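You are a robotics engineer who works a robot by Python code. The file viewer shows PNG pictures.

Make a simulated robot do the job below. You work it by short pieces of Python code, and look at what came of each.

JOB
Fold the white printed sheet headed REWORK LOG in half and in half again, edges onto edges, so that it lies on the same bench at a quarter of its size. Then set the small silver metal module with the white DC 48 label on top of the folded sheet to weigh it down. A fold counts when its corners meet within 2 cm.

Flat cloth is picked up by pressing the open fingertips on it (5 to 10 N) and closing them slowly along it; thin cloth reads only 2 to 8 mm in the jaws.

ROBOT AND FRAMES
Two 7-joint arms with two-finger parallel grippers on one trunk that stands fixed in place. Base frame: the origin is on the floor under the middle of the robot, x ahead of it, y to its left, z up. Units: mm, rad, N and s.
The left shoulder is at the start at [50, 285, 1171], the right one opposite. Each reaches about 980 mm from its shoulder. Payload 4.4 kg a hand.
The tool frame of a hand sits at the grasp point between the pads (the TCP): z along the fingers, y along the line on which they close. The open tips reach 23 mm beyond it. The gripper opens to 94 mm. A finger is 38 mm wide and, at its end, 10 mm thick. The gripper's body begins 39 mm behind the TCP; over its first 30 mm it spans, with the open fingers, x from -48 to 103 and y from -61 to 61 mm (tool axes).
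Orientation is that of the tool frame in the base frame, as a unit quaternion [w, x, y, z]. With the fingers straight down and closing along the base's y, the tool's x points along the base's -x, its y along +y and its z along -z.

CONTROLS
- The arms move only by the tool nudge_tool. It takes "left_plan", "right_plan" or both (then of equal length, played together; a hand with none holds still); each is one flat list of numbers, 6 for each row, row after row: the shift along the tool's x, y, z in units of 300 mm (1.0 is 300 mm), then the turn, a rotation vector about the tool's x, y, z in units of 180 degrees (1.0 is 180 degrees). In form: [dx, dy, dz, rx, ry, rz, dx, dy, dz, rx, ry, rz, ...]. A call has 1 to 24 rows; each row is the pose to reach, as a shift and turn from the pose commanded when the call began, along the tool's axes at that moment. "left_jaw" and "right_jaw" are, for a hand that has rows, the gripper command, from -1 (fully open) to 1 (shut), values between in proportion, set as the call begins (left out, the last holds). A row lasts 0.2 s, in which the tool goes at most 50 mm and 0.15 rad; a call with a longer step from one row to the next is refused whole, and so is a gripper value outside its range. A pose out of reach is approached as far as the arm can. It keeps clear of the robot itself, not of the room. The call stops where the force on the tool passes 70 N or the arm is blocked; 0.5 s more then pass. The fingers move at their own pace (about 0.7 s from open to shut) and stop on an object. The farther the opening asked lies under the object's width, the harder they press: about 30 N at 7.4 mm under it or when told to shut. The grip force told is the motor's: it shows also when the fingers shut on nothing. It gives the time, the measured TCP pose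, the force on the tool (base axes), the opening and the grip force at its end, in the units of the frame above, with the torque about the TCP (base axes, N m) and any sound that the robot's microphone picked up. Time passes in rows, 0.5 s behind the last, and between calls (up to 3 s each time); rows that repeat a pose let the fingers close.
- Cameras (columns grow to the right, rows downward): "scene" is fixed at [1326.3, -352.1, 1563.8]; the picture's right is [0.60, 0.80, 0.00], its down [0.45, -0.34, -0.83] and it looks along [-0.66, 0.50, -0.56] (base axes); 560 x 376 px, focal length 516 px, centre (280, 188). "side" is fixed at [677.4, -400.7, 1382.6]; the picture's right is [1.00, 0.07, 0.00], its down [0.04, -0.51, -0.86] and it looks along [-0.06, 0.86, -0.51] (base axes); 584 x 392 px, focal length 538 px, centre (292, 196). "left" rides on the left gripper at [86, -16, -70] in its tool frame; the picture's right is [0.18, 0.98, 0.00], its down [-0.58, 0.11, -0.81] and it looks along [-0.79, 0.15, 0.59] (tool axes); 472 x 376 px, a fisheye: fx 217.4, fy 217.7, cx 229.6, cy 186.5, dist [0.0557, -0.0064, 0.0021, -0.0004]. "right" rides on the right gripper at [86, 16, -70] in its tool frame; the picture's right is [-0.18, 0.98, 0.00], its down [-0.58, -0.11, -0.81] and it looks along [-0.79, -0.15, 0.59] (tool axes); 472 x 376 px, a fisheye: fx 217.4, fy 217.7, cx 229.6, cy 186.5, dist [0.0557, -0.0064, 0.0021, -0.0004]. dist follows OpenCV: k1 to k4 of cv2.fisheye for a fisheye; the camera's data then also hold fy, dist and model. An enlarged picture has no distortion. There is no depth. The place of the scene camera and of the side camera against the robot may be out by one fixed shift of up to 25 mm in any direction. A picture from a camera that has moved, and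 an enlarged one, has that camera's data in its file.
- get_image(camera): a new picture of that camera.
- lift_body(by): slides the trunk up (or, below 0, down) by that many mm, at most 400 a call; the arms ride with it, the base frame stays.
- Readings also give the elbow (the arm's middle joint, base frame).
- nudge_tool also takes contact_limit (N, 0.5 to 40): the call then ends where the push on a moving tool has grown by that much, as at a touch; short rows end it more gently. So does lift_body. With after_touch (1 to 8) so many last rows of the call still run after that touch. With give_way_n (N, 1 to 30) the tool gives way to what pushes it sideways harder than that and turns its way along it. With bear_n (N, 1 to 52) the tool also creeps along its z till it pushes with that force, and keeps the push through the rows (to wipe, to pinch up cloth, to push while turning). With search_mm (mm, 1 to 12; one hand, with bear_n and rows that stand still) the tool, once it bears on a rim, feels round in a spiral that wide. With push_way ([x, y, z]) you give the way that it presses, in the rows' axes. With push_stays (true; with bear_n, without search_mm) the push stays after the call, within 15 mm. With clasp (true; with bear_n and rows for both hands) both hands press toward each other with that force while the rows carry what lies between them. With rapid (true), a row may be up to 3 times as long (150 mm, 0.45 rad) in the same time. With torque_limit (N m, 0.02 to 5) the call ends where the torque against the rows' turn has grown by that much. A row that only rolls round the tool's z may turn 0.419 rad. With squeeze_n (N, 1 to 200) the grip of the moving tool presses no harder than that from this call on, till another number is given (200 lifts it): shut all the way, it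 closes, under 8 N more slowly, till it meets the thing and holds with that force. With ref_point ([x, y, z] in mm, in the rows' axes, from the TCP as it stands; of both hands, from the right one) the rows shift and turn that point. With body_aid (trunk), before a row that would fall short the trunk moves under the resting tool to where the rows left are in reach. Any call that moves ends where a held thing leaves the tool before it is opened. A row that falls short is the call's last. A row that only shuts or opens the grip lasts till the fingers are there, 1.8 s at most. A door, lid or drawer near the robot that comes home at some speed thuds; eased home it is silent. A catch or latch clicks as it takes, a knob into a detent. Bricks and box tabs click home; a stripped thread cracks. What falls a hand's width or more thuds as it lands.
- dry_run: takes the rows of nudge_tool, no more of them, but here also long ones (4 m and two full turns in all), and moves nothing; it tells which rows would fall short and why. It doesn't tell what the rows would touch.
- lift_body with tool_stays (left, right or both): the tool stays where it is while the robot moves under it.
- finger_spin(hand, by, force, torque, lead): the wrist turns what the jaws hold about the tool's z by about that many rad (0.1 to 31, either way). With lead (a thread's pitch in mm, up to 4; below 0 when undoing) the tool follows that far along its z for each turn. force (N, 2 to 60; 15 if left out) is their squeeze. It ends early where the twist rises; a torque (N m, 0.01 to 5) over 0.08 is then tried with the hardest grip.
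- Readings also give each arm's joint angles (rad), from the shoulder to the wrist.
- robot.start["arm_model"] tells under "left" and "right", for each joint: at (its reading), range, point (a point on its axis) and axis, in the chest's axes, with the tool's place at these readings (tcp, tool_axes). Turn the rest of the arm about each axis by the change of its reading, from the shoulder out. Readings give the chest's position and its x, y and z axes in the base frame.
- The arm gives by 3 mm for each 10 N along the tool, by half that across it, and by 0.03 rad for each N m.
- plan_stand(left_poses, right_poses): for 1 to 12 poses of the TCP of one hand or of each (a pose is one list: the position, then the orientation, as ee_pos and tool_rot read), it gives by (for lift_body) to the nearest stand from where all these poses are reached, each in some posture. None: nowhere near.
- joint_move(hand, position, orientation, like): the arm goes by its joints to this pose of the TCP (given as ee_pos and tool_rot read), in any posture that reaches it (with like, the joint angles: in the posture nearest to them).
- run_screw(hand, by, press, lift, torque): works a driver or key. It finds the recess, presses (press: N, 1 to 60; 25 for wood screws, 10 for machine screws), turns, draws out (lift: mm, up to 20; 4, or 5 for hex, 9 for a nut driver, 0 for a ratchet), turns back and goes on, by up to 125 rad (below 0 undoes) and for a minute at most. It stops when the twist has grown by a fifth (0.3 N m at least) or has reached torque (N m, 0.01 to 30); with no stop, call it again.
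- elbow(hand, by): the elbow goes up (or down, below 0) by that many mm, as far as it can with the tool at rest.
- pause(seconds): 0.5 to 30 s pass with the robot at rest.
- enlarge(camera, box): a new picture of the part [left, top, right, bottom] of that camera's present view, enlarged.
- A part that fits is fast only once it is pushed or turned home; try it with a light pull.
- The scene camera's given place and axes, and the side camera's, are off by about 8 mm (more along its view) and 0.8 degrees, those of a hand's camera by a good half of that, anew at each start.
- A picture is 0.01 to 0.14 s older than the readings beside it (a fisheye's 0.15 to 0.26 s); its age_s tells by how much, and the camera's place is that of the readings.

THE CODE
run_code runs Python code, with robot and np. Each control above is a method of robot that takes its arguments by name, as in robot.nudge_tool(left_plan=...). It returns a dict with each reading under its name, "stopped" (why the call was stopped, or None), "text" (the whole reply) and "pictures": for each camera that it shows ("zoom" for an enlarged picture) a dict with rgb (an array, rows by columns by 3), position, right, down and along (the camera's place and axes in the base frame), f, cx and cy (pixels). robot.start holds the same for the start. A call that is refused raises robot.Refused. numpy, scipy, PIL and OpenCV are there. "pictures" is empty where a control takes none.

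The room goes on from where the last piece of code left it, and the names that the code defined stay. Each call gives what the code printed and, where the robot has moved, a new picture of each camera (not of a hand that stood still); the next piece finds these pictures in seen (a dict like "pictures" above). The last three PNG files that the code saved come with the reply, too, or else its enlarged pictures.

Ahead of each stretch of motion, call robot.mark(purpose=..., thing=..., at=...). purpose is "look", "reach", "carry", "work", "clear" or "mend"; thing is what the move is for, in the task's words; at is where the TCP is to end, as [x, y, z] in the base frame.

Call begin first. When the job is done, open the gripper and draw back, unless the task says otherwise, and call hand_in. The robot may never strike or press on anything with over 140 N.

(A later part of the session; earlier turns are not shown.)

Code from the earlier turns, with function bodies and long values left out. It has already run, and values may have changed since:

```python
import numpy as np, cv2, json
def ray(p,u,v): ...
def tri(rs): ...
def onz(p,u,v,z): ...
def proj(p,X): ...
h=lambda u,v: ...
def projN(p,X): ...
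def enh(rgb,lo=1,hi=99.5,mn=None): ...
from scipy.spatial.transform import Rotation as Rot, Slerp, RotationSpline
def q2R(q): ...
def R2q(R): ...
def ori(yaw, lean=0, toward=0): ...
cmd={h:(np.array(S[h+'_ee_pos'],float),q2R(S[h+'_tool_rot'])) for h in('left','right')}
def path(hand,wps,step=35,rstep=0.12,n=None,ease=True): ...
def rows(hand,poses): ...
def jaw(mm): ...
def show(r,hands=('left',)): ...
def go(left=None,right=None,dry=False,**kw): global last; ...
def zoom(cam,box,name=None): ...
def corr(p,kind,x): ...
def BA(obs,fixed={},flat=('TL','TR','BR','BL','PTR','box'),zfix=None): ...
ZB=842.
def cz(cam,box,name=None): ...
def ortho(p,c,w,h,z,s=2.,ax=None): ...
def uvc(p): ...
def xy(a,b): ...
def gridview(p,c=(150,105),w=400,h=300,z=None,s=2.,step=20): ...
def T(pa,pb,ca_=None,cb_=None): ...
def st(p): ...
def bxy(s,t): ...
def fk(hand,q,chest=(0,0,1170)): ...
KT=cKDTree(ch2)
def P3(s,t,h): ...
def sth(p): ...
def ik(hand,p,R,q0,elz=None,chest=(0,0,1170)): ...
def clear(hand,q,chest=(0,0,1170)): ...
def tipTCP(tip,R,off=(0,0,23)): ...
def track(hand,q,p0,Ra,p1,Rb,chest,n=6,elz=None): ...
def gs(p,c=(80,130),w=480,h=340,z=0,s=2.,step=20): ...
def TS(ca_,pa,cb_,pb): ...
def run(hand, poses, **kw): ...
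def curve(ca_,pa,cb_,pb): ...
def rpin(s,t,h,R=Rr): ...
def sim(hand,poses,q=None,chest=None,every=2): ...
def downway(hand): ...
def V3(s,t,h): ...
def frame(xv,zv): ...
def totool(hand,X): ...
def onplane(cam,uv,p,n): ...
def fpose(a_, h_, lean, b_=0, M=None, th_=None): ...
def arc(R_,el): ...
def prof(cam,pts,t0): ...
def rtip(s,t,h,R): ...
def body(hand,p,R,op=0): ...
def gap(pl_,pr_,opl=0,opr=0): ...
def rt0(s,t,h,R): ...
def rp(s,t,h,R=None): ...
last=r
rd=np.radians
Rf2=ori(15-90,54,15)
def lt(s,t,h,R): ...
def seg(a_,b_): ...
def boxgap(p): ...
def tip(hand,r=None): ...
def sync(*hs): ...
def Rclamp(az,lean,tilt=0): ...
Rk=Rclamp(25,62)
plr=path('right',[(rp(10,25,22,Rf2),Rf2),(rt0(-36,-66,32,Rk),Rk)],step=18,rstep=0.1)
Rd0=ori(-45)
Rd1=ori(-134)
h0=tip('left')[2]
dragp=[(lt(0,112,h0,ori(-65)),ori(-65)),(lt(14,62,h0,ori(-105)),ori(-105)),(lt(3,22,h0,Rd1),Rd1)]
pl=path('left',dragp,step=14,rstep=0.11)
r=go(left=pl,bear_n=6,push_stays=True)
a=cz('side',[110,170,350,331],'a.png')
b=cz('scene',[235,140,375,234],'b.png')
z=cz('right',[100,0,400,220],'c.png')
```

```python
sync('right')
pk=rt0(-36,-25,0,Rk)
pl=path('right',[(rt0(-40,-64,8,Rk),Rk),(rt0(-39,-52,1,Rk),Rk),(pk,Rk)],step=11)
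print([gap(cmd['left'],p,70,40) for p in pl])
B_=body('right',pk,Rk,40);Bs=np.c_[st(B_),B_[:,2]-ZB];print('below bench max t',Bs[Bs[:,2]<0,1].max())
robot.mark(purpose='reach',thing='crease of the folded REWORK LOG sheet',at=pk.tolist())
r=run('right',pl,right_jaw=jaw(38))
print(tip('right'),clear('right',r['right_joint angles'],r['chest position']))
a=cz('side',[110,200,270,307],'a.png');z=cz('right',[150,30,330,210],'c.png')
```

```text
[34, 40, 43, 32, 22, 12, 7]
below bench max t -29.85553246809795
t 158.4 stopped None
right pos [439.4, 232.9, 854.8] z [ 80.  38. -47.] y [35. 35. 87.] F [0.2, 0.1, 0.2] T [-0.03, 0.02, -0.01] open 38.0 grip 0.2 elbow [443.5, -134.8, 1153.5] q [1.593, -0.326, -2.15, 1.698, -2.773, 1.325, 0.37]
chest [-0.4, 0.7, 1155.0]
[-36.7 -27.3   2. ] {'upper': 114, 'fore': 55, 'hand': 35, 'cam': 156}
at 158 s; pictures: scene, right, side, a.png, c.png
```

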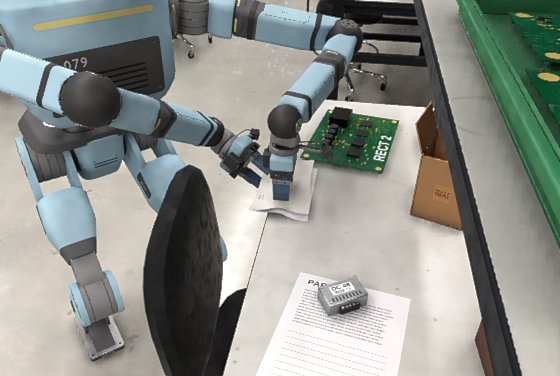

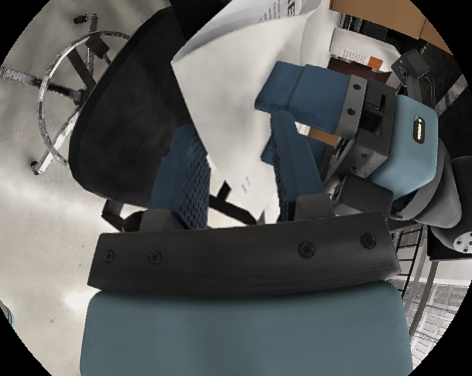

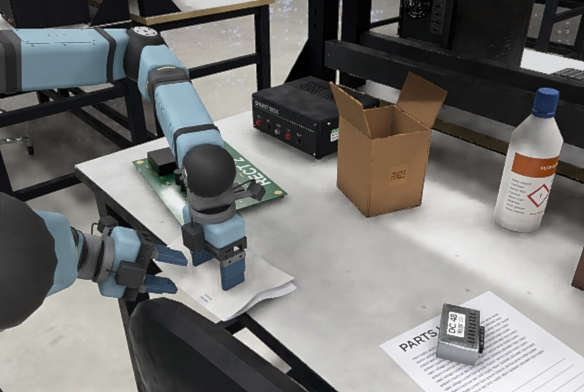

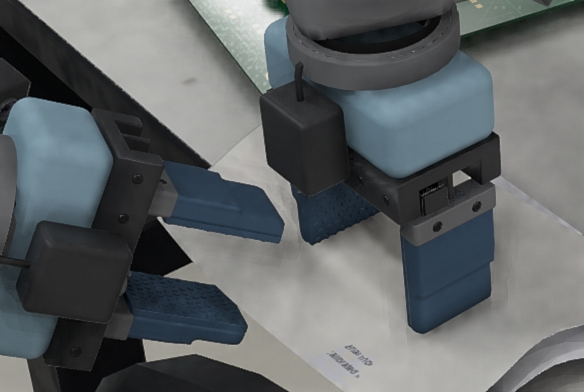

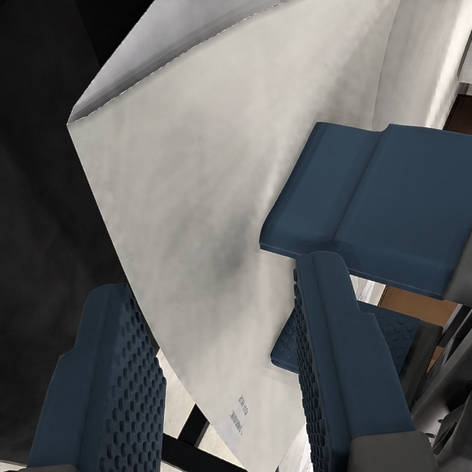

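```python
r=go(right=[cmd['right']],right_jaw=1,squeeze_n=25)
sync('left','right')
if r['right_opening']>0.8:
    Rw=ori(-135,14,135)
    robot.mark(purpose='reach',thing='free end of the folded REWORK LOG sheet',at=lt(135,95,110,Rw).tolist())
    plL=path('left',[(lt(8,30,35,Rd1),Rd1),(lt(70,65,95,ori(-135,6,135)),ori(-135,6,135)),(lt(135,95,118,Rw),Rw)],step=22)
    print([gap(p,cmd['right'],70,0) for p in plL])
    r=run('left',plL);sync('left')
    Rk2=Rclamp(25,62,5)
    robot.mark(purpose='carry',thing='folded REWORK LOG sheet, offered to the left hand',at=rt0(-32,34,74,Rk2).tolist())
    pl=path('right',[(rt0(-36,-22,32,Rk),Rk),(rt0(-32,34,74,Rk2),Rk2)],step=14)
    r=run('right',pl)
    print(tip('right'),tip('left'),clear('right',r['right_joint angles'],r['chest position']))
    a=cz('side',[130,160,380,328],'a.png');b=cz('scene',[245,125,395,226],'b.png');c=cz('left',[40,0,440,260],'c.png')
```

```text
t 160.0 stopped None
right pos [440.7, 234.4, 857.7] z [ 80.  38. -46.] y [34. 34. 88.] F [2.8, 2.3, 9.4] T [0.39, -0.23, -0.01] open 1.8 grip 30.1 elbow [443.3, -129.8, 1154.8] q [1.593, -0.332, -2.157, 1.693, -2.786, 1.328, 0.389]
chest [-2.2, -0.7, 1158.0]
[20, 32, 49, 67, 84, 103, 118, 135, 153, 172, 182]
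t 163.2 stopped None
left pos [666.5, 202.7, 981.0] z [-17.  17. -97.] y [ 68. -69. -24.] F [0.1, 0.4, 0.2] T [0.0, 0.0, 0.01] open 70.2 grip 0.0 elbow [430.3, 474.2, 1149.9] q [1.564, 0.508, -1.593, 1.391, 1.592, -1.787, -1.475]
chest [-0.7, -0.2, 1151.8]
t 165.3 stopped None
right pos [487.0, 274.3, 923.0] z [ 80.  37. -48.] y [32. 43. 85.] F [0.2, 0.4, -0.7] T [0.03, -0.03, 0.01] open 1.8 grip 29.9 elbow [436.3, -127.4, 1199.1] q [1.719, -0.347, -2.049, 1.58, -2.601, 1.206, 0.157]
chest [-0.5, -0.2, 1151.8]
[-32.1  35.4  69.9] [133.2  92.9 116.6] {'upper': 147, 'fore': 80, 'hand': 93, 'cam': 207}
at 166 s; pictures: scene, right, left, side, a.png, b.png, c.png
```

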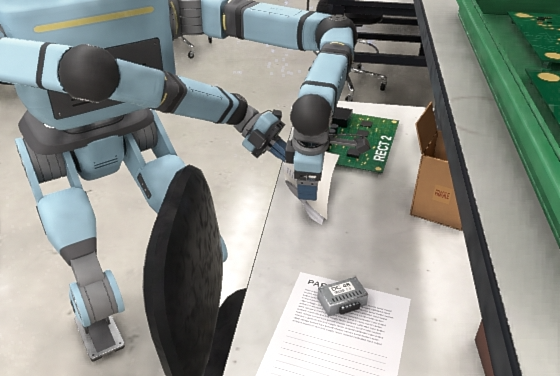

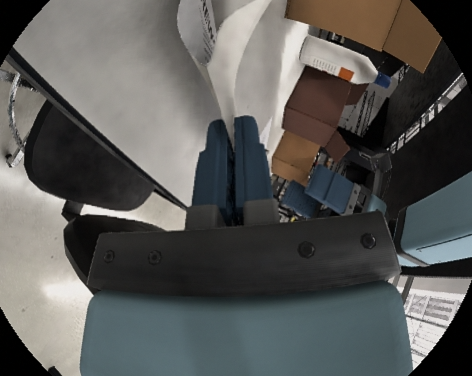

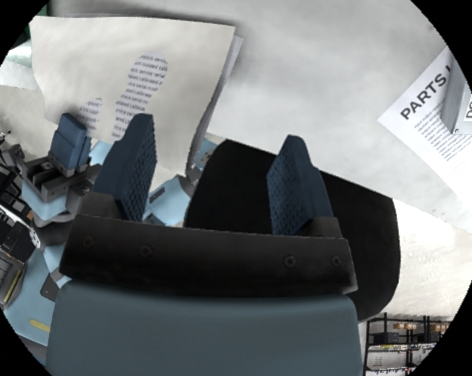

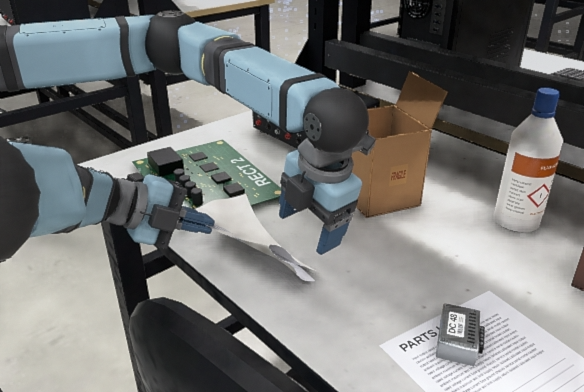

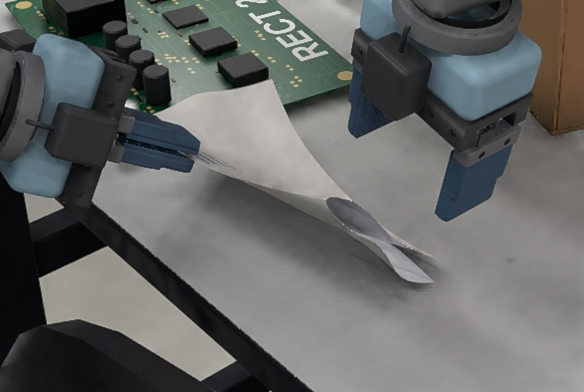

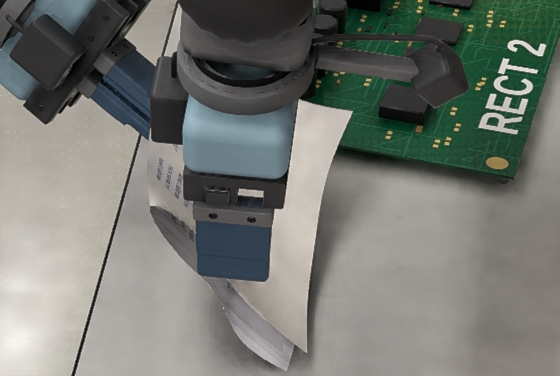

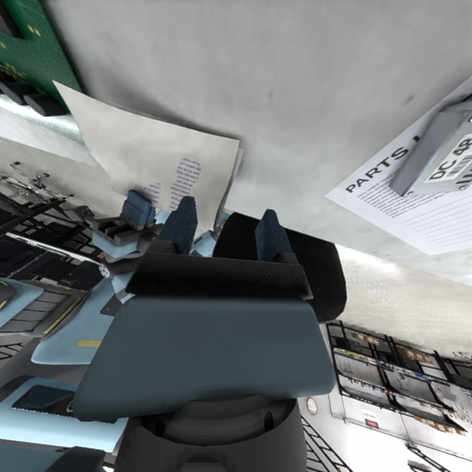

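```python
print('spine',TS(a,(327,200),b,(150,206)),'bottom',TS(a,(433,282),b,(286,371)),'top',TS(a,(437,260),b,(307,352)))
c=cz('left',[150,10,270,190],'c.png');a2=cz('side',[255,228,330,290],'a.png');b2=cz('scene',[280,170,340,230],'b.png')
```

```text
spine (array([112.1,  40.3, 104.9]), 0.3) bottom (array([117.7, 124.1,  -0.5]), 0.2) top (array([109.5, 135.3,   8.2]), 0.4)
at 166 s; pictures: c.png, a.png, b.png
```

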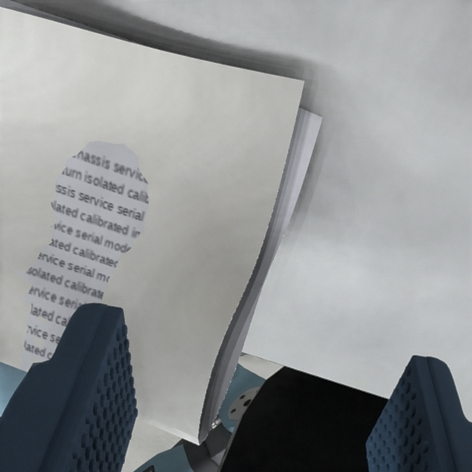

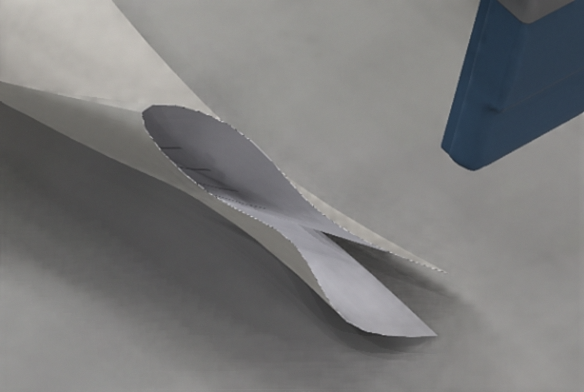

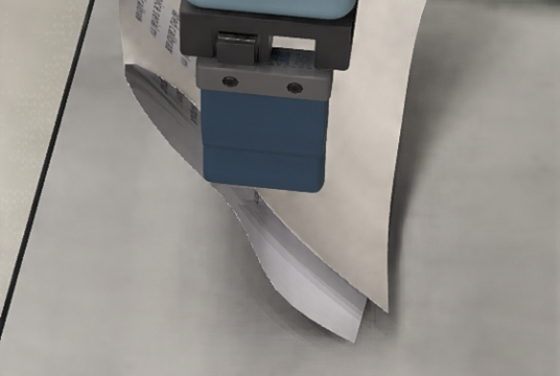

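```python
def prof_s(cam,pts,s0):
    out=[sth(onplane(cam,p,P3(s0,0,0),V3(1,0,0))) for p in pts];print(np.array(out)[:,1:].round().tolist())
print('bottom');_=curve(a2,[(143,115),(170,160),(210,195),(260,220),(295,245),(320,295),(350,325),(437,336)],b2,[(126,66),(140,103),(175,145),(205,180),(235,215),(270,285),(305,315),(355,343)])
print('top');_=curve(a2,[(165,104),(215,118),(260,150),(300,192),(360,232),(446,272)],c,[(200,443),(206,410),(222,355),(250,290),(270,220),(288,150),(304,81)])
ql=np.array(last['left_joint angles'])
for pos,sl_,lam in [((112,85,42),33,30),((112,85,42),33,38),((112,-25,25),20,35),((112,-25,25),20,42),((112,30,40),30,38)]:
    xv=V3(0,np.cos(rd(sl_)),-np.sin(rd(sl_)));zv=V3(-np.sin(rd(lam)),-np.cos(rd(lam))*np.sin(rd(sl_)),-np.cos(rd(lam))*np.cos(rd(sl_)))
    R_=frame(xv,zv);p_=P3(*pos)
    q,e=track('left',ql,*cmd['left'],p_,R_,last['chest position'],n=4)
    B_=body('left',p_,R_,40);Bs=np.c_[st(B_),B_[:,2]-ZB]
    print(pos,sl_,lam,round(e,1),np.round(q,2).tolist(),'low over bench',Bs[Bs[:,1]>-2,2].min().round(),'chair',KT.query(B_)[0].min().round(),end=' ');go(left=[(p_,R_)],dry=True)
```

```text
bottom
(143, 115) [109.1  40.6 102.5] 0.2
(170, 160) [111.3  46.1  88.7] 0.1
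(210, 195) [110.8  57.8  72.8] 0.1
(260, 220) [115.1  69.1  62.3] 0.0
(295, 245) [115.7  79.1  50.2] 0.0
(320, 295) [113.7  88.7  28.6] 0.1
(350, 325) [115.1  97.2  15.9] 0.0
(437, 336) [116.9 124.8  -1.6] 0.1
top
(165, 104) [110.5  45.9 103.9] 0.1
(215, 118) [110.   60.4  92.8] 0.0
(260, 150) [110.5  73.2  77.8] 0.0
(300, 192) [112.   84.2  60.9] 0.1
(360, 232) [111.6 103.4  39.1] 0.1
(446, 272) [109.8 134.4   9.3] 0.0
(112, 85, 42) 33 30 0.0 [1.36, 0.43, -1.58, 1.08, 1.91, -2.01, -1.78] low over bench 2.0 chair 143.0 every row is in reach
(112, 85, 42) 33 38 0.0 [1.49, 0.35, -1.88, 1.02, 2.08, -2.01, -1.88] low over bench 0.0 chair 143.0 every row is in reach
(112, -25, 25) 20 35 0.0 [1.36, 0.39, -1.64, 1.38, 1.85, -1.93, -1.42] low over bench 13.0 chair 39.0 every row is in reach
(112, -25, 25) 20 42 0.0 [1.38, 0.34, -1.7, 1.32, 1.89, -2.01, -1.44] low over bench 11.0 chair 34.0 every row is in reach
(112, 30, 40) 30 38 0.0 [1.42, 0.38, -1.71, 1.19, 1.99, -2.01, -1.66] low over bench -2.0 chair 93.0 every row is in reach
at 166 s; pictures: scene, side
```

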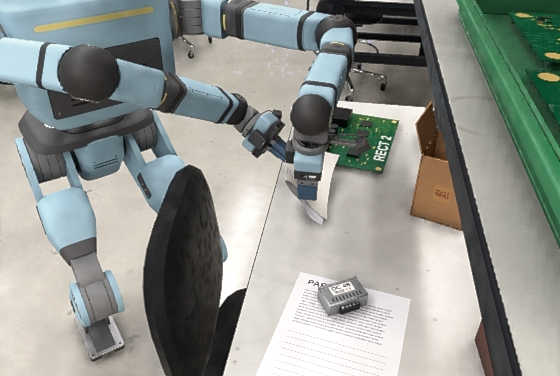

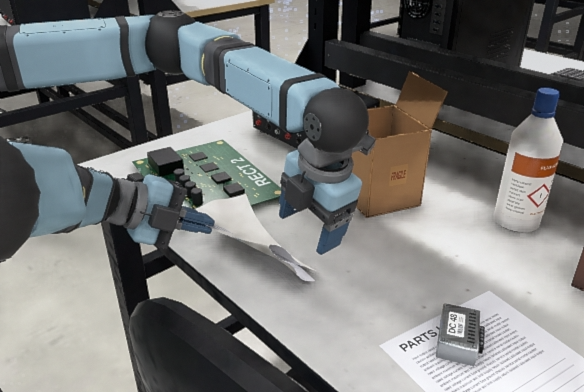

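```python
sync('right','left')
Rk3=Rclamp(23,64,0)
pr_=rt0(-46,-80,31,Rk3)
plR=path('right',[(rt0(-38,-25,52,Rk),Rk),(pr_,Rk3)],n=13)
def Rend(sl_,lam,yaw=0):
    xv=V3(0,np.cos(rd(sl_)),-np.sin(rd(sl_)));zv=V3(-np.sin(rd(lam)),-np.cos(rd(lam))*np.sin(rd(sl_)),-np.cos(rd(lam))*np.cos(rd(sl_)))
    return Rot.from_euler('z',yaw,degrees=True)*frame(xv,zv)
Re=Rend(20,33)
plL=path('left',[(lt(150,50,105,Rend(8,22)),Rend(8,22)),(lt(135,-5,72,Re),Re)],n=13)
q=sim('right',plR,every=4);q=sim('left',plL,every=4)
print([round(KT.query(body('right',*p))[0].min()) for p in plR[::3]],[round(KT.query(body('left',*p,50))[0].min()) for p in plL[::3]])
d=go(left=plL,right=plR,dry=True)
if 'every row' in d['text']:
    robot.mark(purpose='reach',thing='free end of the folded REWORK LOG sheet',at=P3(99,-24,25).tolist())
    r=go(left=plL,right=plR,left_jaw=jaw(50))
    print(tip('right'),tip('left'),clear('right',r['right_joint angles'],r['chest position']))
    a=cz('side',[110,200,330,348],'a.png');b=cz('scene',[215,150,345,237],'b.png');c=cz('left',[90,0,330,240],'c.png')
```

```text
0 0.0 [1.71, -0.35, -2.05, 1.59, -2.61, 1.22, 0.17] [ 208. -303.  356.] [145, 79, 90, 204]
4 0.0 [1.69, -0.32, -2.06, 1.71, -2.67, 1.3, 0.28] [ 220. -307.  349.] [142, 78, 65, 184]
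8 0.0 [1.67, -0.31, -2.09, 1.8, -2.71, 1.41, 0.37] [ 224. -308.  340.] [136, 83, 45, 170]
12 0.0 [1.65, -0.32, -2.12, 1.87, -2.75, 1.51, 0.43] [ 220. -306.  330.] [128, 88, 26, 164]
0 0.0 [1.56, 0.5, -1.59, 1.38, 1.6, -1.8, -1.47] [-217.  111.  306.] [345, 196, 140, 281]
4 0.0 [1.53, 0.41, -1.59, 1.3, 1.71, -1.89, -1.47] [-183.   98.  294.] [320, 170, 105, 249]
8 0.0 [1.49, 0.36, -1.59, 1.26, 1.8, -1.96, -1.47] [-165.   88.  277.] [300, 145, 74, 217]
12 0.0 [1.44, 0.34, -1.59, 1.26, 1.88, -2.01, -1.46] [-161.   84.  258.] [288, 121, 46, 189]
[94, 79, 62, 55, 59] [166, 141, 119, 92, 70]
every row is in reach
t 168.8 stopped None
left pos [609.5, 132.8, 931.1] z [-58.  18. -79.] y [ 47. -72. -51.] F [0.2, -0.1, 0.5] T [-0.01, -0.03, -0.02] open 50.2 grip 0.0 elbow [452.3, 399.9, 1156.7] q [1.538, 0.321, -1.813, 1.246, 2.004, -1.864, -1.529]
right pos [393.7, 201.7, 883.5] z [ 83.  35. -44.] y [33. 34. 88.] F [-0.7, -0.7, -0.7] T [-0.02, 0.0, 0.02] open 1.8 grip 29.8 elbow [440.9, -133.0, 1178.0] q [1.604, -0.328, -2.159, 1.847, -2.784, 1.504, 0.438]
chest [-0.0, -0.7, 1175.1]
[-46.  -81.7  31.4] [135.1  -3.5  70.9] {'upper': 131, 'fore': 90, 'hand': 25, 'cam': 163}
at 169 s; pictures: scene, right, left, side, a.png, b.png, c.png
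```

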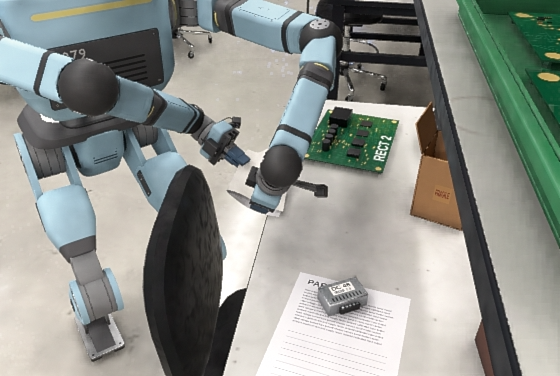

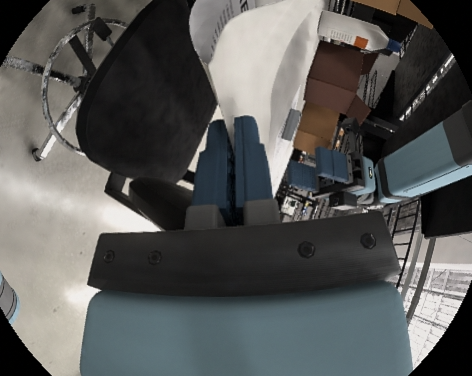

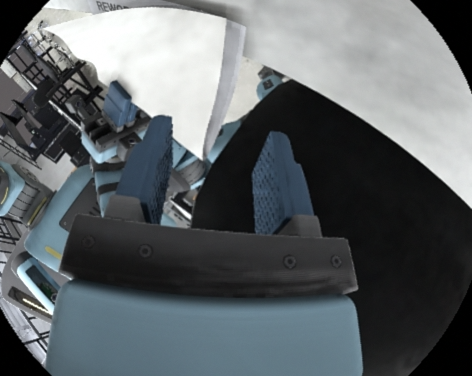

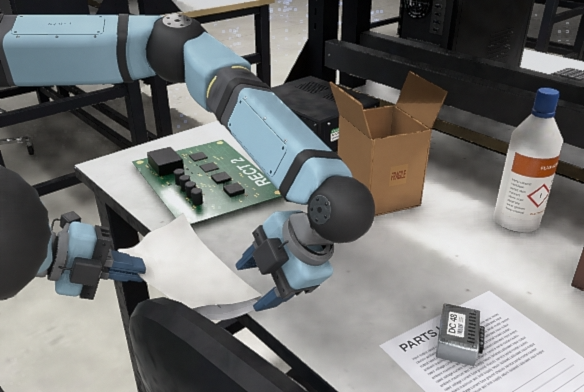

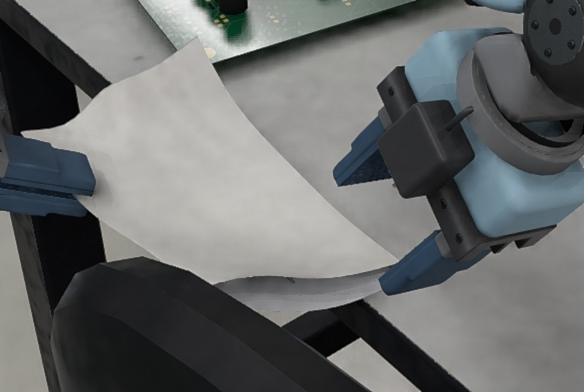

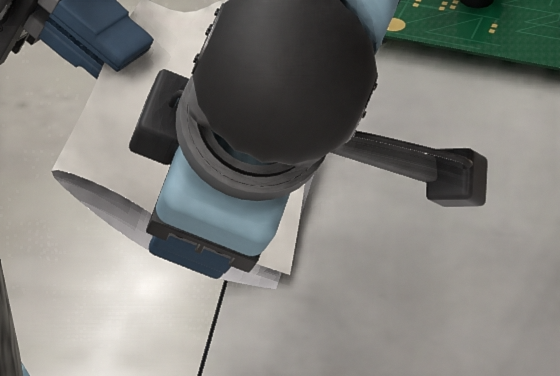

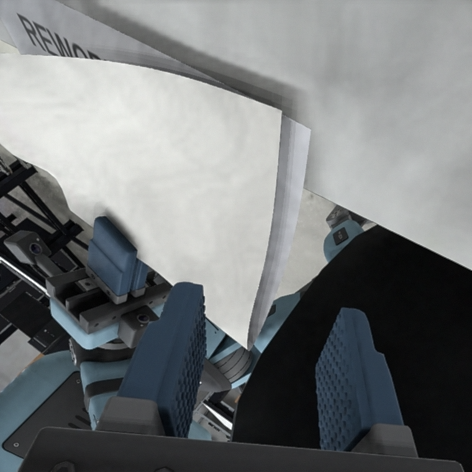

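```python
print('spine',TS(c,(249,350),b,(52,171)),'top corner',TS(c,(281,111),b,(291,274)),'bottom corner',TS(c,(311,130),b,(276,288)))
print('top');ot=curve(c,[(251,310),(262,270),(272,220),(278,165)],a,[(215,284),(250,277),(290,276),(330,278),(365,272),(397,262)])
print('bottom');ob=curve(c,[(270,305),(285,265),(298,215),(306,170)],a,[(215,286),(245,305),(280,312),(320,310),(355,303),(383,292)])
print('bottom b');ob2=curve(c,[(262,322),(270,305),(285,265),(298,215),(306,170)],b,[(52,171),(75,195),(110,220),(150,240),(190,262),(230,280),(276,288)])
```

```text
spine (array([ 98.4, -92.3,  56.3]), 0.2) top corner (array([94.1, 31.8,  3.4]), 2.1) bottom corner (array([105.5,  26.4,   0.4]), 0.6)
top
(251, 310) [ 95.7 -57.8  44.2] 0.0
(262, 270) [ 96.6 -33.5  30.4] 0.0
(272, 220) [ 94.  -12.   15.3] 0.0
(278, 165) [90.6  8.5  4.2] 0.0
bottom
(270, 305) [100.5 -64.5  30.5] 0.0
(285, 265) [101.5 -41.3  14.2] 0.0
(298, 215) [101.2 -15.4   1.2] 0.0
(306, 170) [100.2   4.2  -5.9] 0.0
bottom b
(262, 322) [ 99.  -76.1  39. ] 0.0
(270, 305) [100.9 -63.7  31.1] 0.1
(285, 265) [105.4 -33.8  19.6] 0.1
(298, 215) [104.3 -10.3   6.4] 0.1
(306, 170) [103.6   8.8  -0.1] 0.0
at 169 s; pictures: none, as the robot has not moved
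```

```python
sync('left')
Re=Rend(27,34);ze=Re.apply([0,0,1])
pe=lt(77,-38,8,Re)
pl=path('left',[(pe-ze*42+V3(6,0,0),Re),(pe,Re)],step=14,rstep=0.08)
B_=body('left',pe,Re,50);Bs=np.c_[st(B_),B_[:,2]-ZB];print('low over bench',Bs[Bs[:,1]>-3,2].min().round(),'chair',KT.query(B_)[0].min().round(),gap((pe,Re),cmd['right'],50))
d=go(left=pl,dry=True)
if 'every row' in d['text']:
    r=run('left',pl);print(tip('left'))
    a=cz('side',[150,230,310,337],'a.png');c=cz('left',[130,40,320,230],'c.png')
```

```text
low over bench 17.0 chair 41.0 83
every row is in reach
t 172.2 stopped None
left pos [546.7, 149.6, 868.1] z [-66.  13. -74.] y [ 40. -77. -50.] F [-0.2, 0.2, -0.8] T [0.03, -0.01, -0.02] open 50.2 grip 0.0 elbow [437.4, 440.9, 1112.3] q [1.424, 0.422, -1.817, 1.403, 2.014, -1.778, -1.525]
chest [-0.2, -0.1, 1176.5]
[ 78.3 -38.1   9.2]
at 172 s; pictures: scene, left, side, a.png, c.png
```

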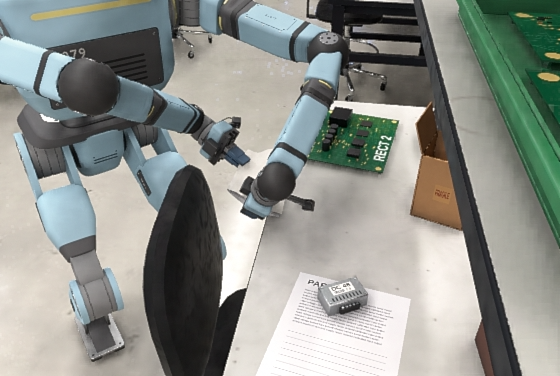

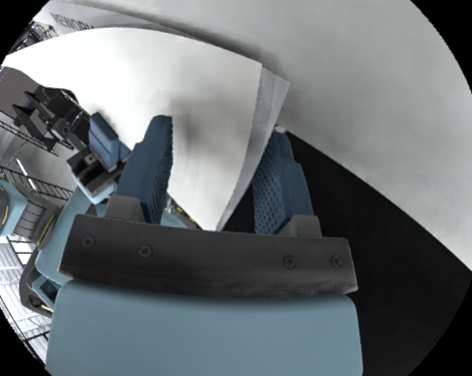

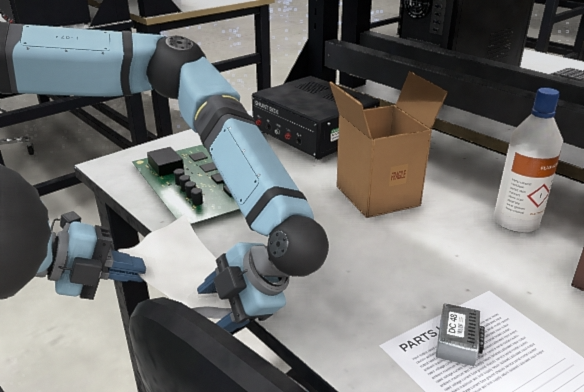

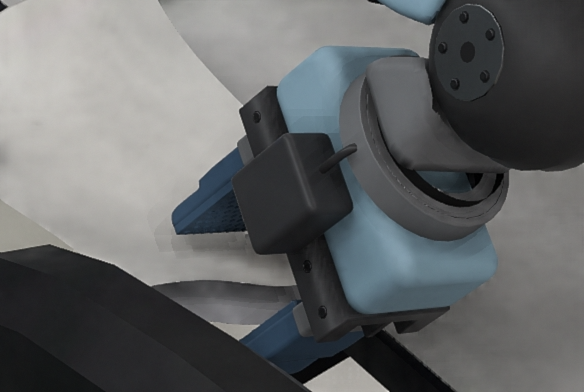

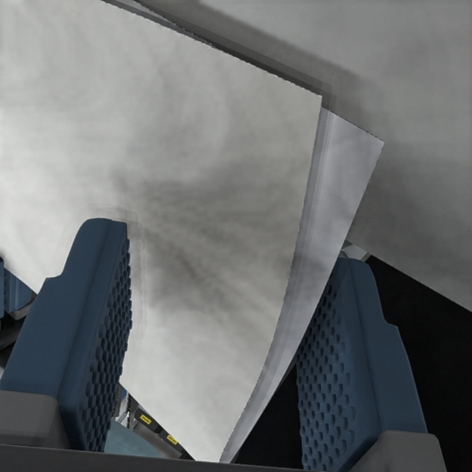

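```python
r=go(left=[cmd['left']]*2,left_jaw=1,squeeze_n=25)
print(r['right_force'])
a=cz('side',[150,230,310,337],'a.png');c=cz('left',[130,20,340,230],'c.png');b=cz('scene',[215,160,325,234],'b.png')
```

```text
t 174.0 stopped None
left pos [546.4, 150.1, 870.7] z [-67.  14. -73.] y [ 40. -76. -51.] F [-2.4, 1.1, 7.6] T [0.38, 0.25, -0.02] open 12.9 grip 18.8 elbow [436.1, 436.7, 1114.7] q [1.428, 0.415, -1.817, 1.396, 2.023, -1.798, -1.52]
chest [0.3, 0.4, 1176.4]
[1.1, -1.8, -2.1]
at 175 s; pictures: scene, left, side, a.png, c.png, b.png
```

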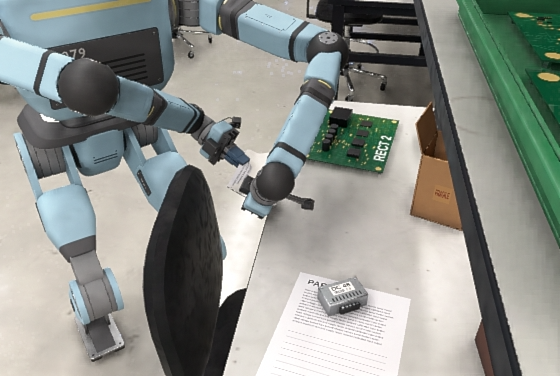

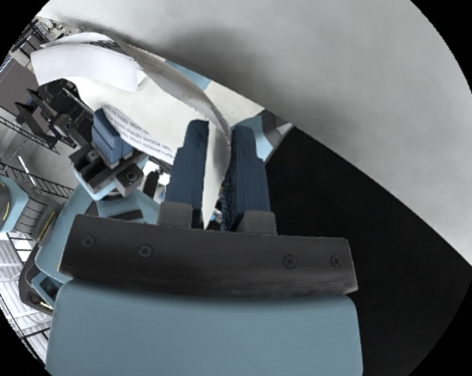

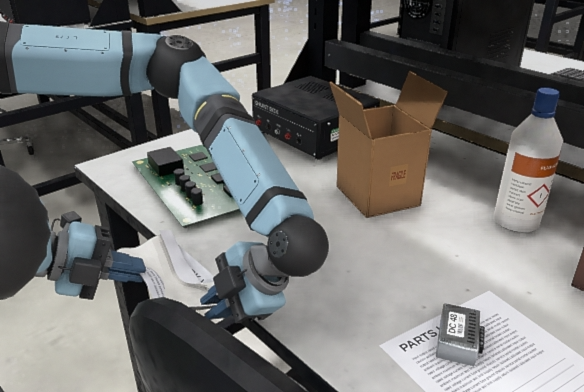

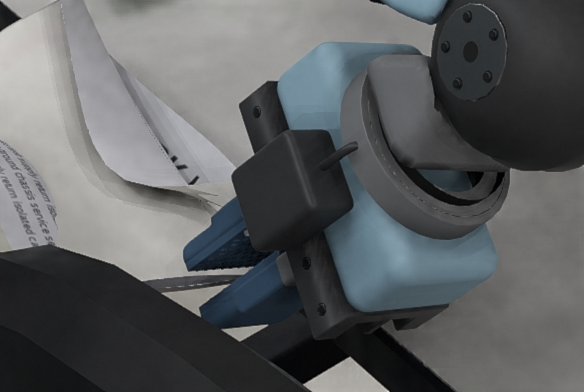

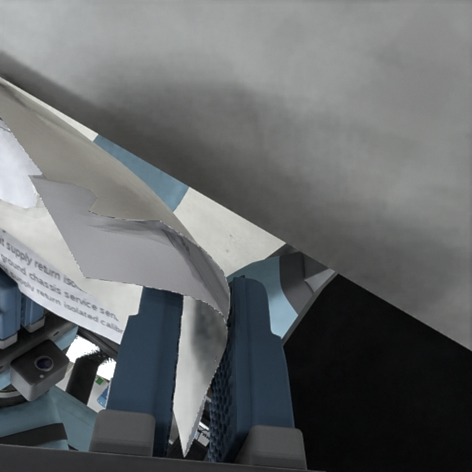

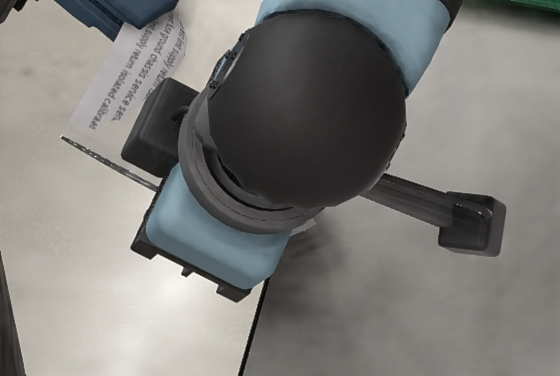

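```python
robot.mark(purpose='mend',thing='grip on the free end of the REWORK LOG sheet',at=cmd['left'][0].tolist())
r=go(left=[cmd['left']]*2,left_jaw=jaw(50))
print(r['right_force'])
a=cz('side',[120,200,320,334],'a.png');c=cz('left',[60,0,340,230],'c.png');b=cz('scene',[215,145,325,219],'b.png')
```

```text
t 176.4 stopped None
left pos [544.6, 150.3, 871.3] z [-69.  15. -71.] y [ 39. -75. -53.] F [-0.2, 0.1, -1.2] T [0.02, 0.0, 0.01] open 50.3 grip 0.0 elbow [436.9, 436.1, 1113.0] q [1.426, 0.415, -1.819, 1.395, 2.03, -1.815, -1.513]
chest [-0.9, 0.5, 1176.2]
[0.0, 0.0, 0.8]
at 177 s; pictures: scene, left, side, a.png, c.png, b.png
```

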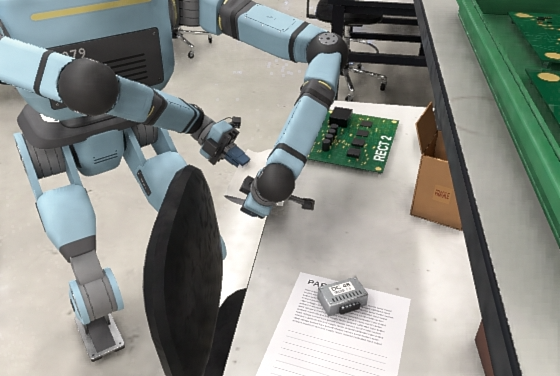

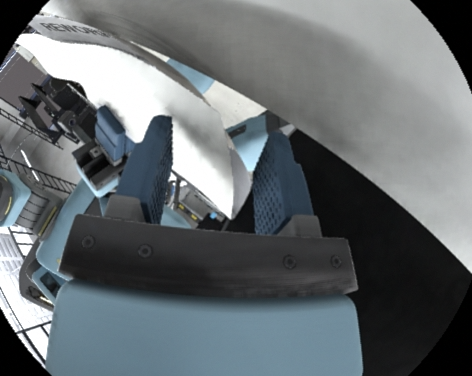

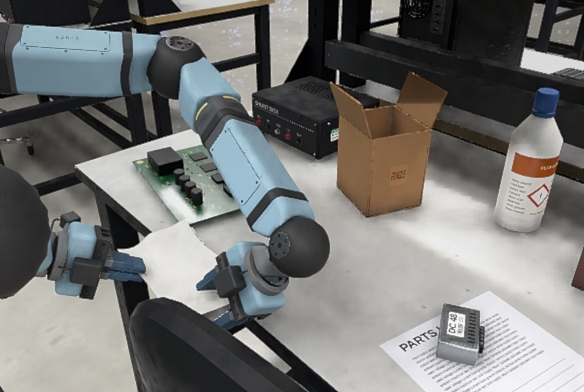

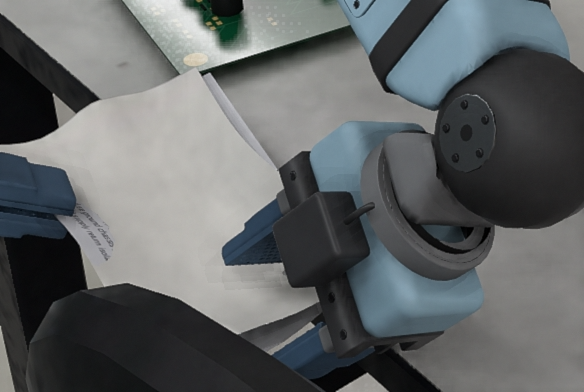

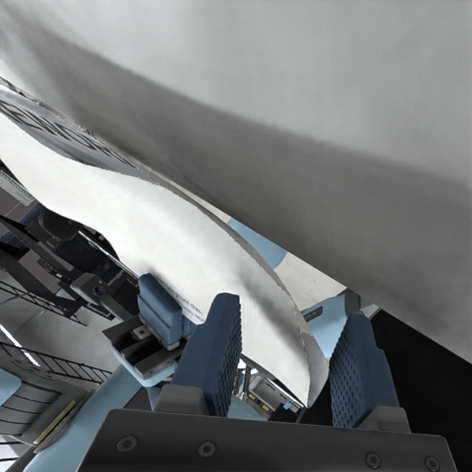

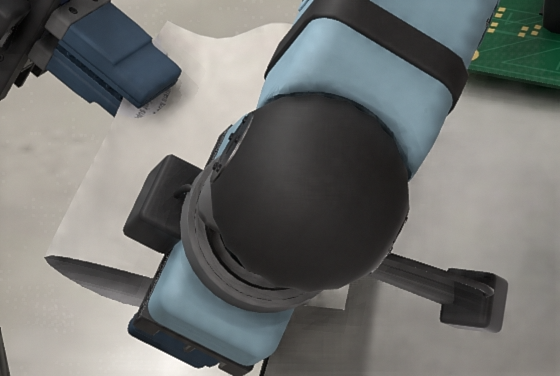

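```python
print('spine',TS(c,(308,407),b,(45,257)))
c2=cz('left',[150,50,290,230],'c.png');b2=cz('scene',[255,190,305,225],'b.png');z=cz('right',[150,0,380,230],'a.png')
print(last['text'][:500])
```

```text
spine (array([  97. , -101.3,   38.1]), 0.5)
time_s: 176.4
left_ee_pos: [544.6, 150.3, 871.3]
left_tool_rot: [-0.194, 0.878, 0.292, -0.326]
left_force: [-0.2, 0.1, -1.2]
left_mean force: [-0.99, 1.26, 1.5]
left_torque: [0.02, 0.0, 0.01]
left_opening: 50.3
left_finger_force: 0.0
left_joint angles: [1.426, 0.415, -1.819, 1.395, 2.03, -1.815, -1.513]
left_elbow: [436.9, 436.1, 1113.0]
right_ee_pos: [394.7, 201.5, 883.4]
right_tool_rot: [0.33, 0.402, 0.748, 0.413]
right_force: [0.0, 0.0, 0.8]
right_mean force: [0.72, -1.7, -0.85]
right_torque:
at 177 s; pictures: c.png, b.png, a.png
```

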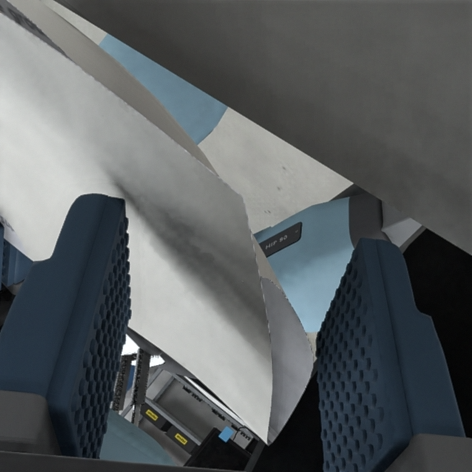

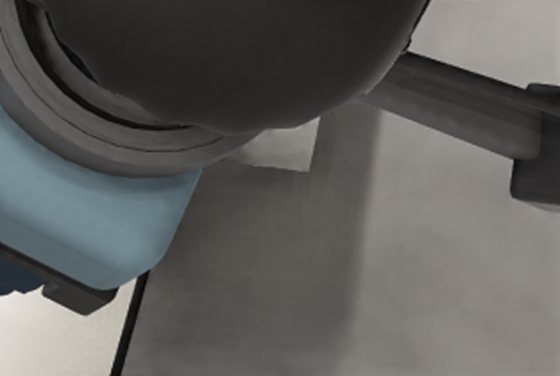

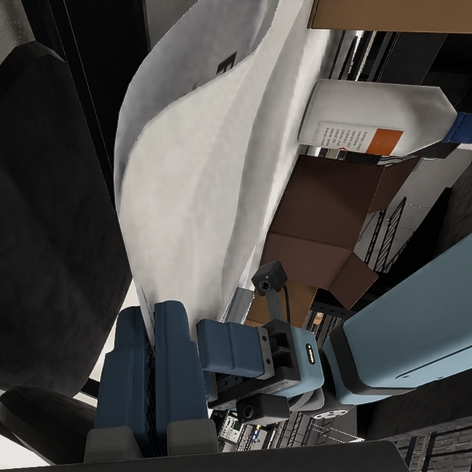

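```python
for p in [(242,197),(218,176),(252,240)]: print(p,TS(c2,p,b2,(310,171)))
print('top');_=curve(c2,[(270,420),(270,350),(263,290),(250,235),(242,197)],a,[(228,337),(260,327),(290,315),(320,302),(380,275),(430,250)])
print('bottom');_=curve(c2,[(290,415),(310,365),(305,335),(280,290),(262,255)],a,[(240,350),(270,355),(295,335),(322,315),(380,280),(430,250)])
print('top b');_=curve(c2,[(270,420),(270,350),(263,290),(250,235),(242,197)],b,[(45,257),(70,256),(110,268),(150,283),(250,300),(344,309)])
print('bottom b');_=curve(c2,[(290,415),(310,365),(305,335),(280,290),(262,255)],b,[(45,257),(65,275),(100,293),(138,306),(250,315),(344,309)])
```

```text
(242, 197) (array([97.5, 33.8, 26.5]), 1.0)
(218, 176) (array([94.5, 33.5, 25.2]), 1.9)
(252, 240) (array([101.5,  34.4,  29.6]), 1.1)
top
(270, 420) [ 96.5 -74.4  35.7] 0.0
(270, 350) [ 89.2 -48.   23. ] 0.0
(263, 290) [ 80.  -40.3  13. ] 0.0
(250, 235) [ 64.7 -47.5   0.4] 0.0
(242, 197) [ 54.8 -48.9  -8.2] 0.0
bottom
(290, 415) [101.1 -72.9  30.4] 0.8
(310, 365) [102.3 -31.9  23.3] 0.0
(305, 335) [ 98.4 -25.8  19.9] 0.0
(280, 290) [ 77.5 -60.1   4.6] 0.1
(262, 255) [104.6  37.8  31.5] 1.1
top b
(270, 420) [ 96.1 -77.1  35.5] 0.0
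(270, 350) [ 87.1 -56.6  21.4] 0.0
(263, 290) [ 84.2 -27.5  16.6] 0.0
(250, 235) [ 75.6 -22.4   9.5] 0.0
(242, 197) [ 71.1 -17.    5.5] 0.0
bottom b
(290, 415) [ 98.5 -91.1  29.1] 0.1
(310, 365) [ 97.5 -63.6  16.8] 0.0
(305, 335) [ 91.5 -61.1  11.1] 0.0
(280, 290) [ 72.7 -76.1  -0.2] 0.0
(262, 255) [ 55.2 -89.  -10.9] 0.0
at 177 s; pictures: none, as the robot has not moved
```

```python
sync('left','right')
Rt=lambda d: Rot.from_rotvec(V3(0,-1,0)*rd(d))
Rk4=Rt(20)*Rclamp(25,60,0);pr4=rt0(-40,30,62,Rk4)
zl_=cmd['left'][1].apply([0,0,1]);pb_=cmd['left'][0]-zl_*42+V3(10,0,0)
Rw=Rend(6,38)
plL=path('left',[(pb_,cmd['left'][1]),(lt(160,25,105,Rend(14,38)),Rend(14,38)),(lt(150,80,140,Rw),Rw)],n=17)
plR=[cmd['right']]*5+path('right',[(rt0(-44,-30,50,Rk3),None),(pr4,Rk4)],n=12)
q=sim('right',plR,every=4);q=sim('left',plL+[(lt(75,82,88,Rend(6,44)),Rend(6,44))],every=4)
d=go(left=plL+[(lt(75,82,88,Rend(6,44)),Rend(6,44))],right=plR+[plR[-1]],dry=True)
```

```text
0 0.0 [1.6, -0.32, -2.16, 1.85, -2.79, 1.5, 0.44] [ 218. -305.  336.] [131, 90, 25, 163]
4 0.0 [1.6, -0.32, -2.16, 1.85, -2.79, 1.5, 0.44] [ 218. -305.  336.] [131, 90, 25, 163]
8 0.0 [1.63, -0.34, -2.12, 1.74, -2.75, 1.41, 0.37] [ 212. -302.  345.] [137, 85, 56, 179]
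12 0.0 [1.65, -0.4, -2.12, 1.61, -2.69, 1.39, 0.2] [ 188. -293.  352.] [139, 87, 81, 193]
16 0.0 [1.55, -0.4, -2.06, 1.5, -2.77, 1.44, -0.06] [ 187. -292.  316.] [113, 72, 98, 202]
0 0.0 [1.43, 0.4, -1.81, 1.38, 2.04, -1.82, -1.52] [-185.   94.  274.] [315, 93, 18, 153]
4 0.0 [1.47, 0.34, -1.8, 1.25, 2.05, -1.9, -1.55] [-158.   83.  291.] [302, 112, 31, 173]
8 0.0 [1.54, 0.26, -1.82, 1.14, 2.0, -1.97, -1.56] [-131.   69.  319.] [294, 129, 60, 200]
12 0.0 [1.61, 0.21, -1.86, 1.05, 1.94, -2.01, -1.59] [-114.   58.  345.] [294, 148, 89, 229]
16 0.0 [1.68, 0.25, -1.93, 1.05, 1.9, -2.01, -1.63] [-126.   64.  371.] [317, 187, 135, 274]
17 0.0 [1.64, 0.38, -1.99, 1.26, 1.88, -1.98, -1.57] [-174.   93.  354.] [342, 170, 140, 271]
every row is in reach
at 177 s; pictures: scene, side
```

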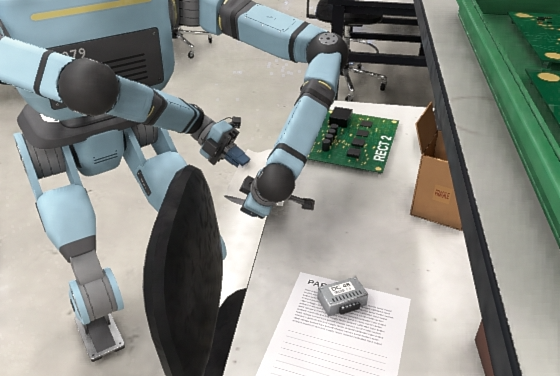

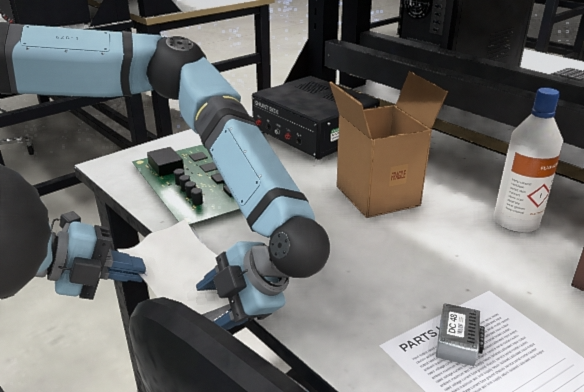

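```python
pr4=rt0(-32,22,62,Rk4)
plR=[cmd['right']]*5+path('right',[(rt0(-42,-35,50,Rk3),None),(pr4,Rk4)],n=12)
plL=path('left',[(pb_,cmd['left'][1]),(lt(160,25,105,Rend(14,38)),Rend(14,38)),(lt(150,72,138,Rw),Rw)],n=17)
robot.mark(purpose='mend',thing='offer the free end of the REWORK LOG sheet to the left hand again',at=lt(150,72,138,Rw).tolist())
r=go(left=plL,right=plR)
print(tip('right'),tip('left'),clear('right',r['right_joint angles'],r['chest position']));sync('left','right')
a=cz('side',[130,150,380,318],'a.png');b=cz('scene',[235,120,385,221],'b.png');c=cz('left',[40,0,340,240],'c.png')
```

```text
t 181.2 stopped None
left pos [669.6, 176.3, 997.0] z [-47.  36. -81.] y [ 53. -62. -58.] F [0.3, 1.3, 0.1] T [0.01, -0.01, -0.01] open 50.3 grip 0.1 elbow [455.7, 372.9, 1231.0] q [1.737, 0.257, -2.012, 1.112, 1.981, -1.923, -1.616]
right pos [476.8, 268.1, 912.9] z [ 90.  25. -37.] y [17. 57. 80.] F [0.5, -0.3, 0.1] T [0.03, 0.03, -0.01] open 1.8 grip 29.7 elbow [428.8, -97.7, 1175.8] q [1.616, -0.412, -2.105, 1.538, -2.714, 1.438, 0.009]
chest [-0.3, -0.7, 1172.2]
[-31.5  23.6  62.5] [145.8  74.4 136.5] {'upper': 127, 'fore': 78, 'hand': 88, 'cam': 192}
at 182 s; pictures: scene, right, left, side, a.png, b.png, c.png
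```

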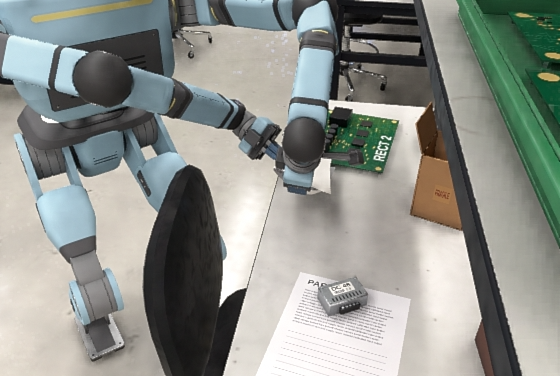

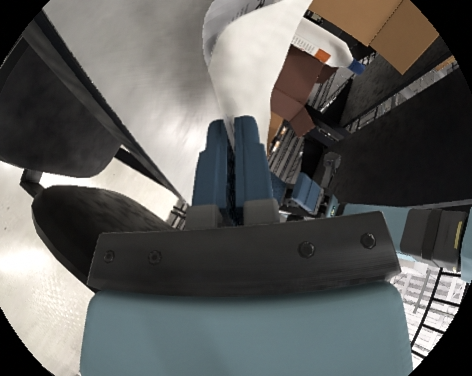

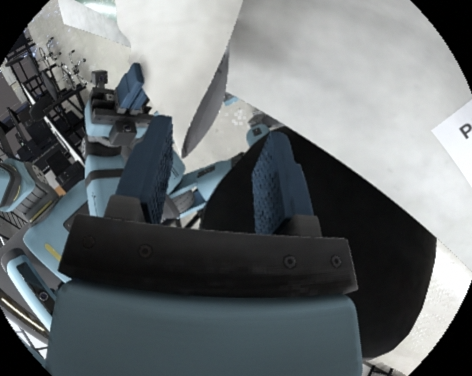

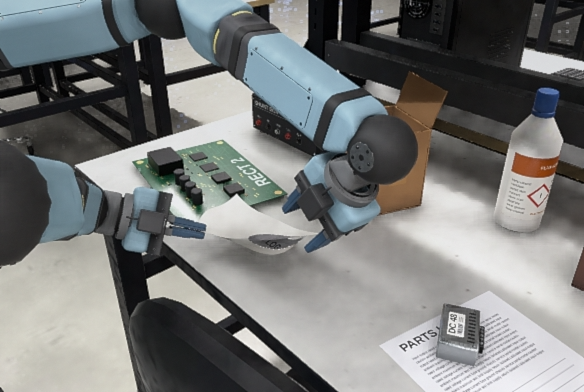

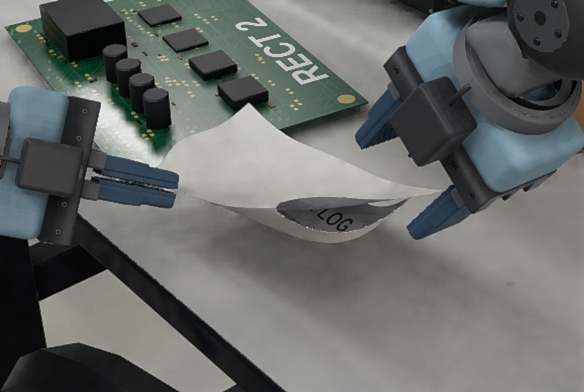

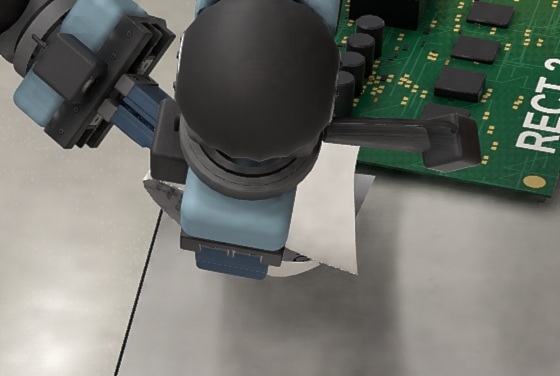

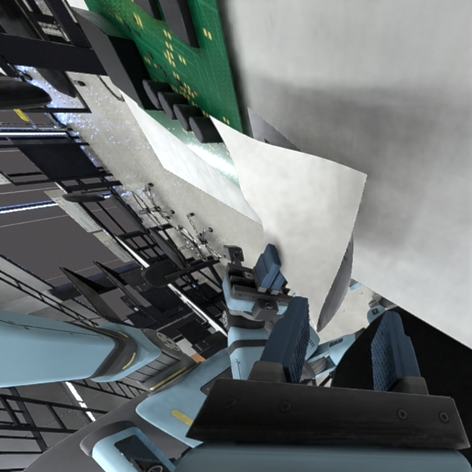

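```python
print('spine',TS(a,(277,208),c,(319,332)),TS(a,(277,208),b,(143,178)),'corner',TS(a,(443,191),c,(367,174)),TS(a,(443,191),b,(358,275)))
a2=cz('side',[240,215,330,265],'a.png');c2=cz('left',[170,0,280,170],'c.png');b2=cz('scene',[270,155,340,205],'b.png')
```

```text
spine (array([100.4,  12.8, 122.8]), 0.4) (array([100.5,  12.3, 124.7]), 1.1) corner (array([109.6, 139.7,  81.4]), 0.9) (array([109.4, 139.5,  80.5]), 1.4)
at 182 s; pictures: a.png, c.png, b.png
```

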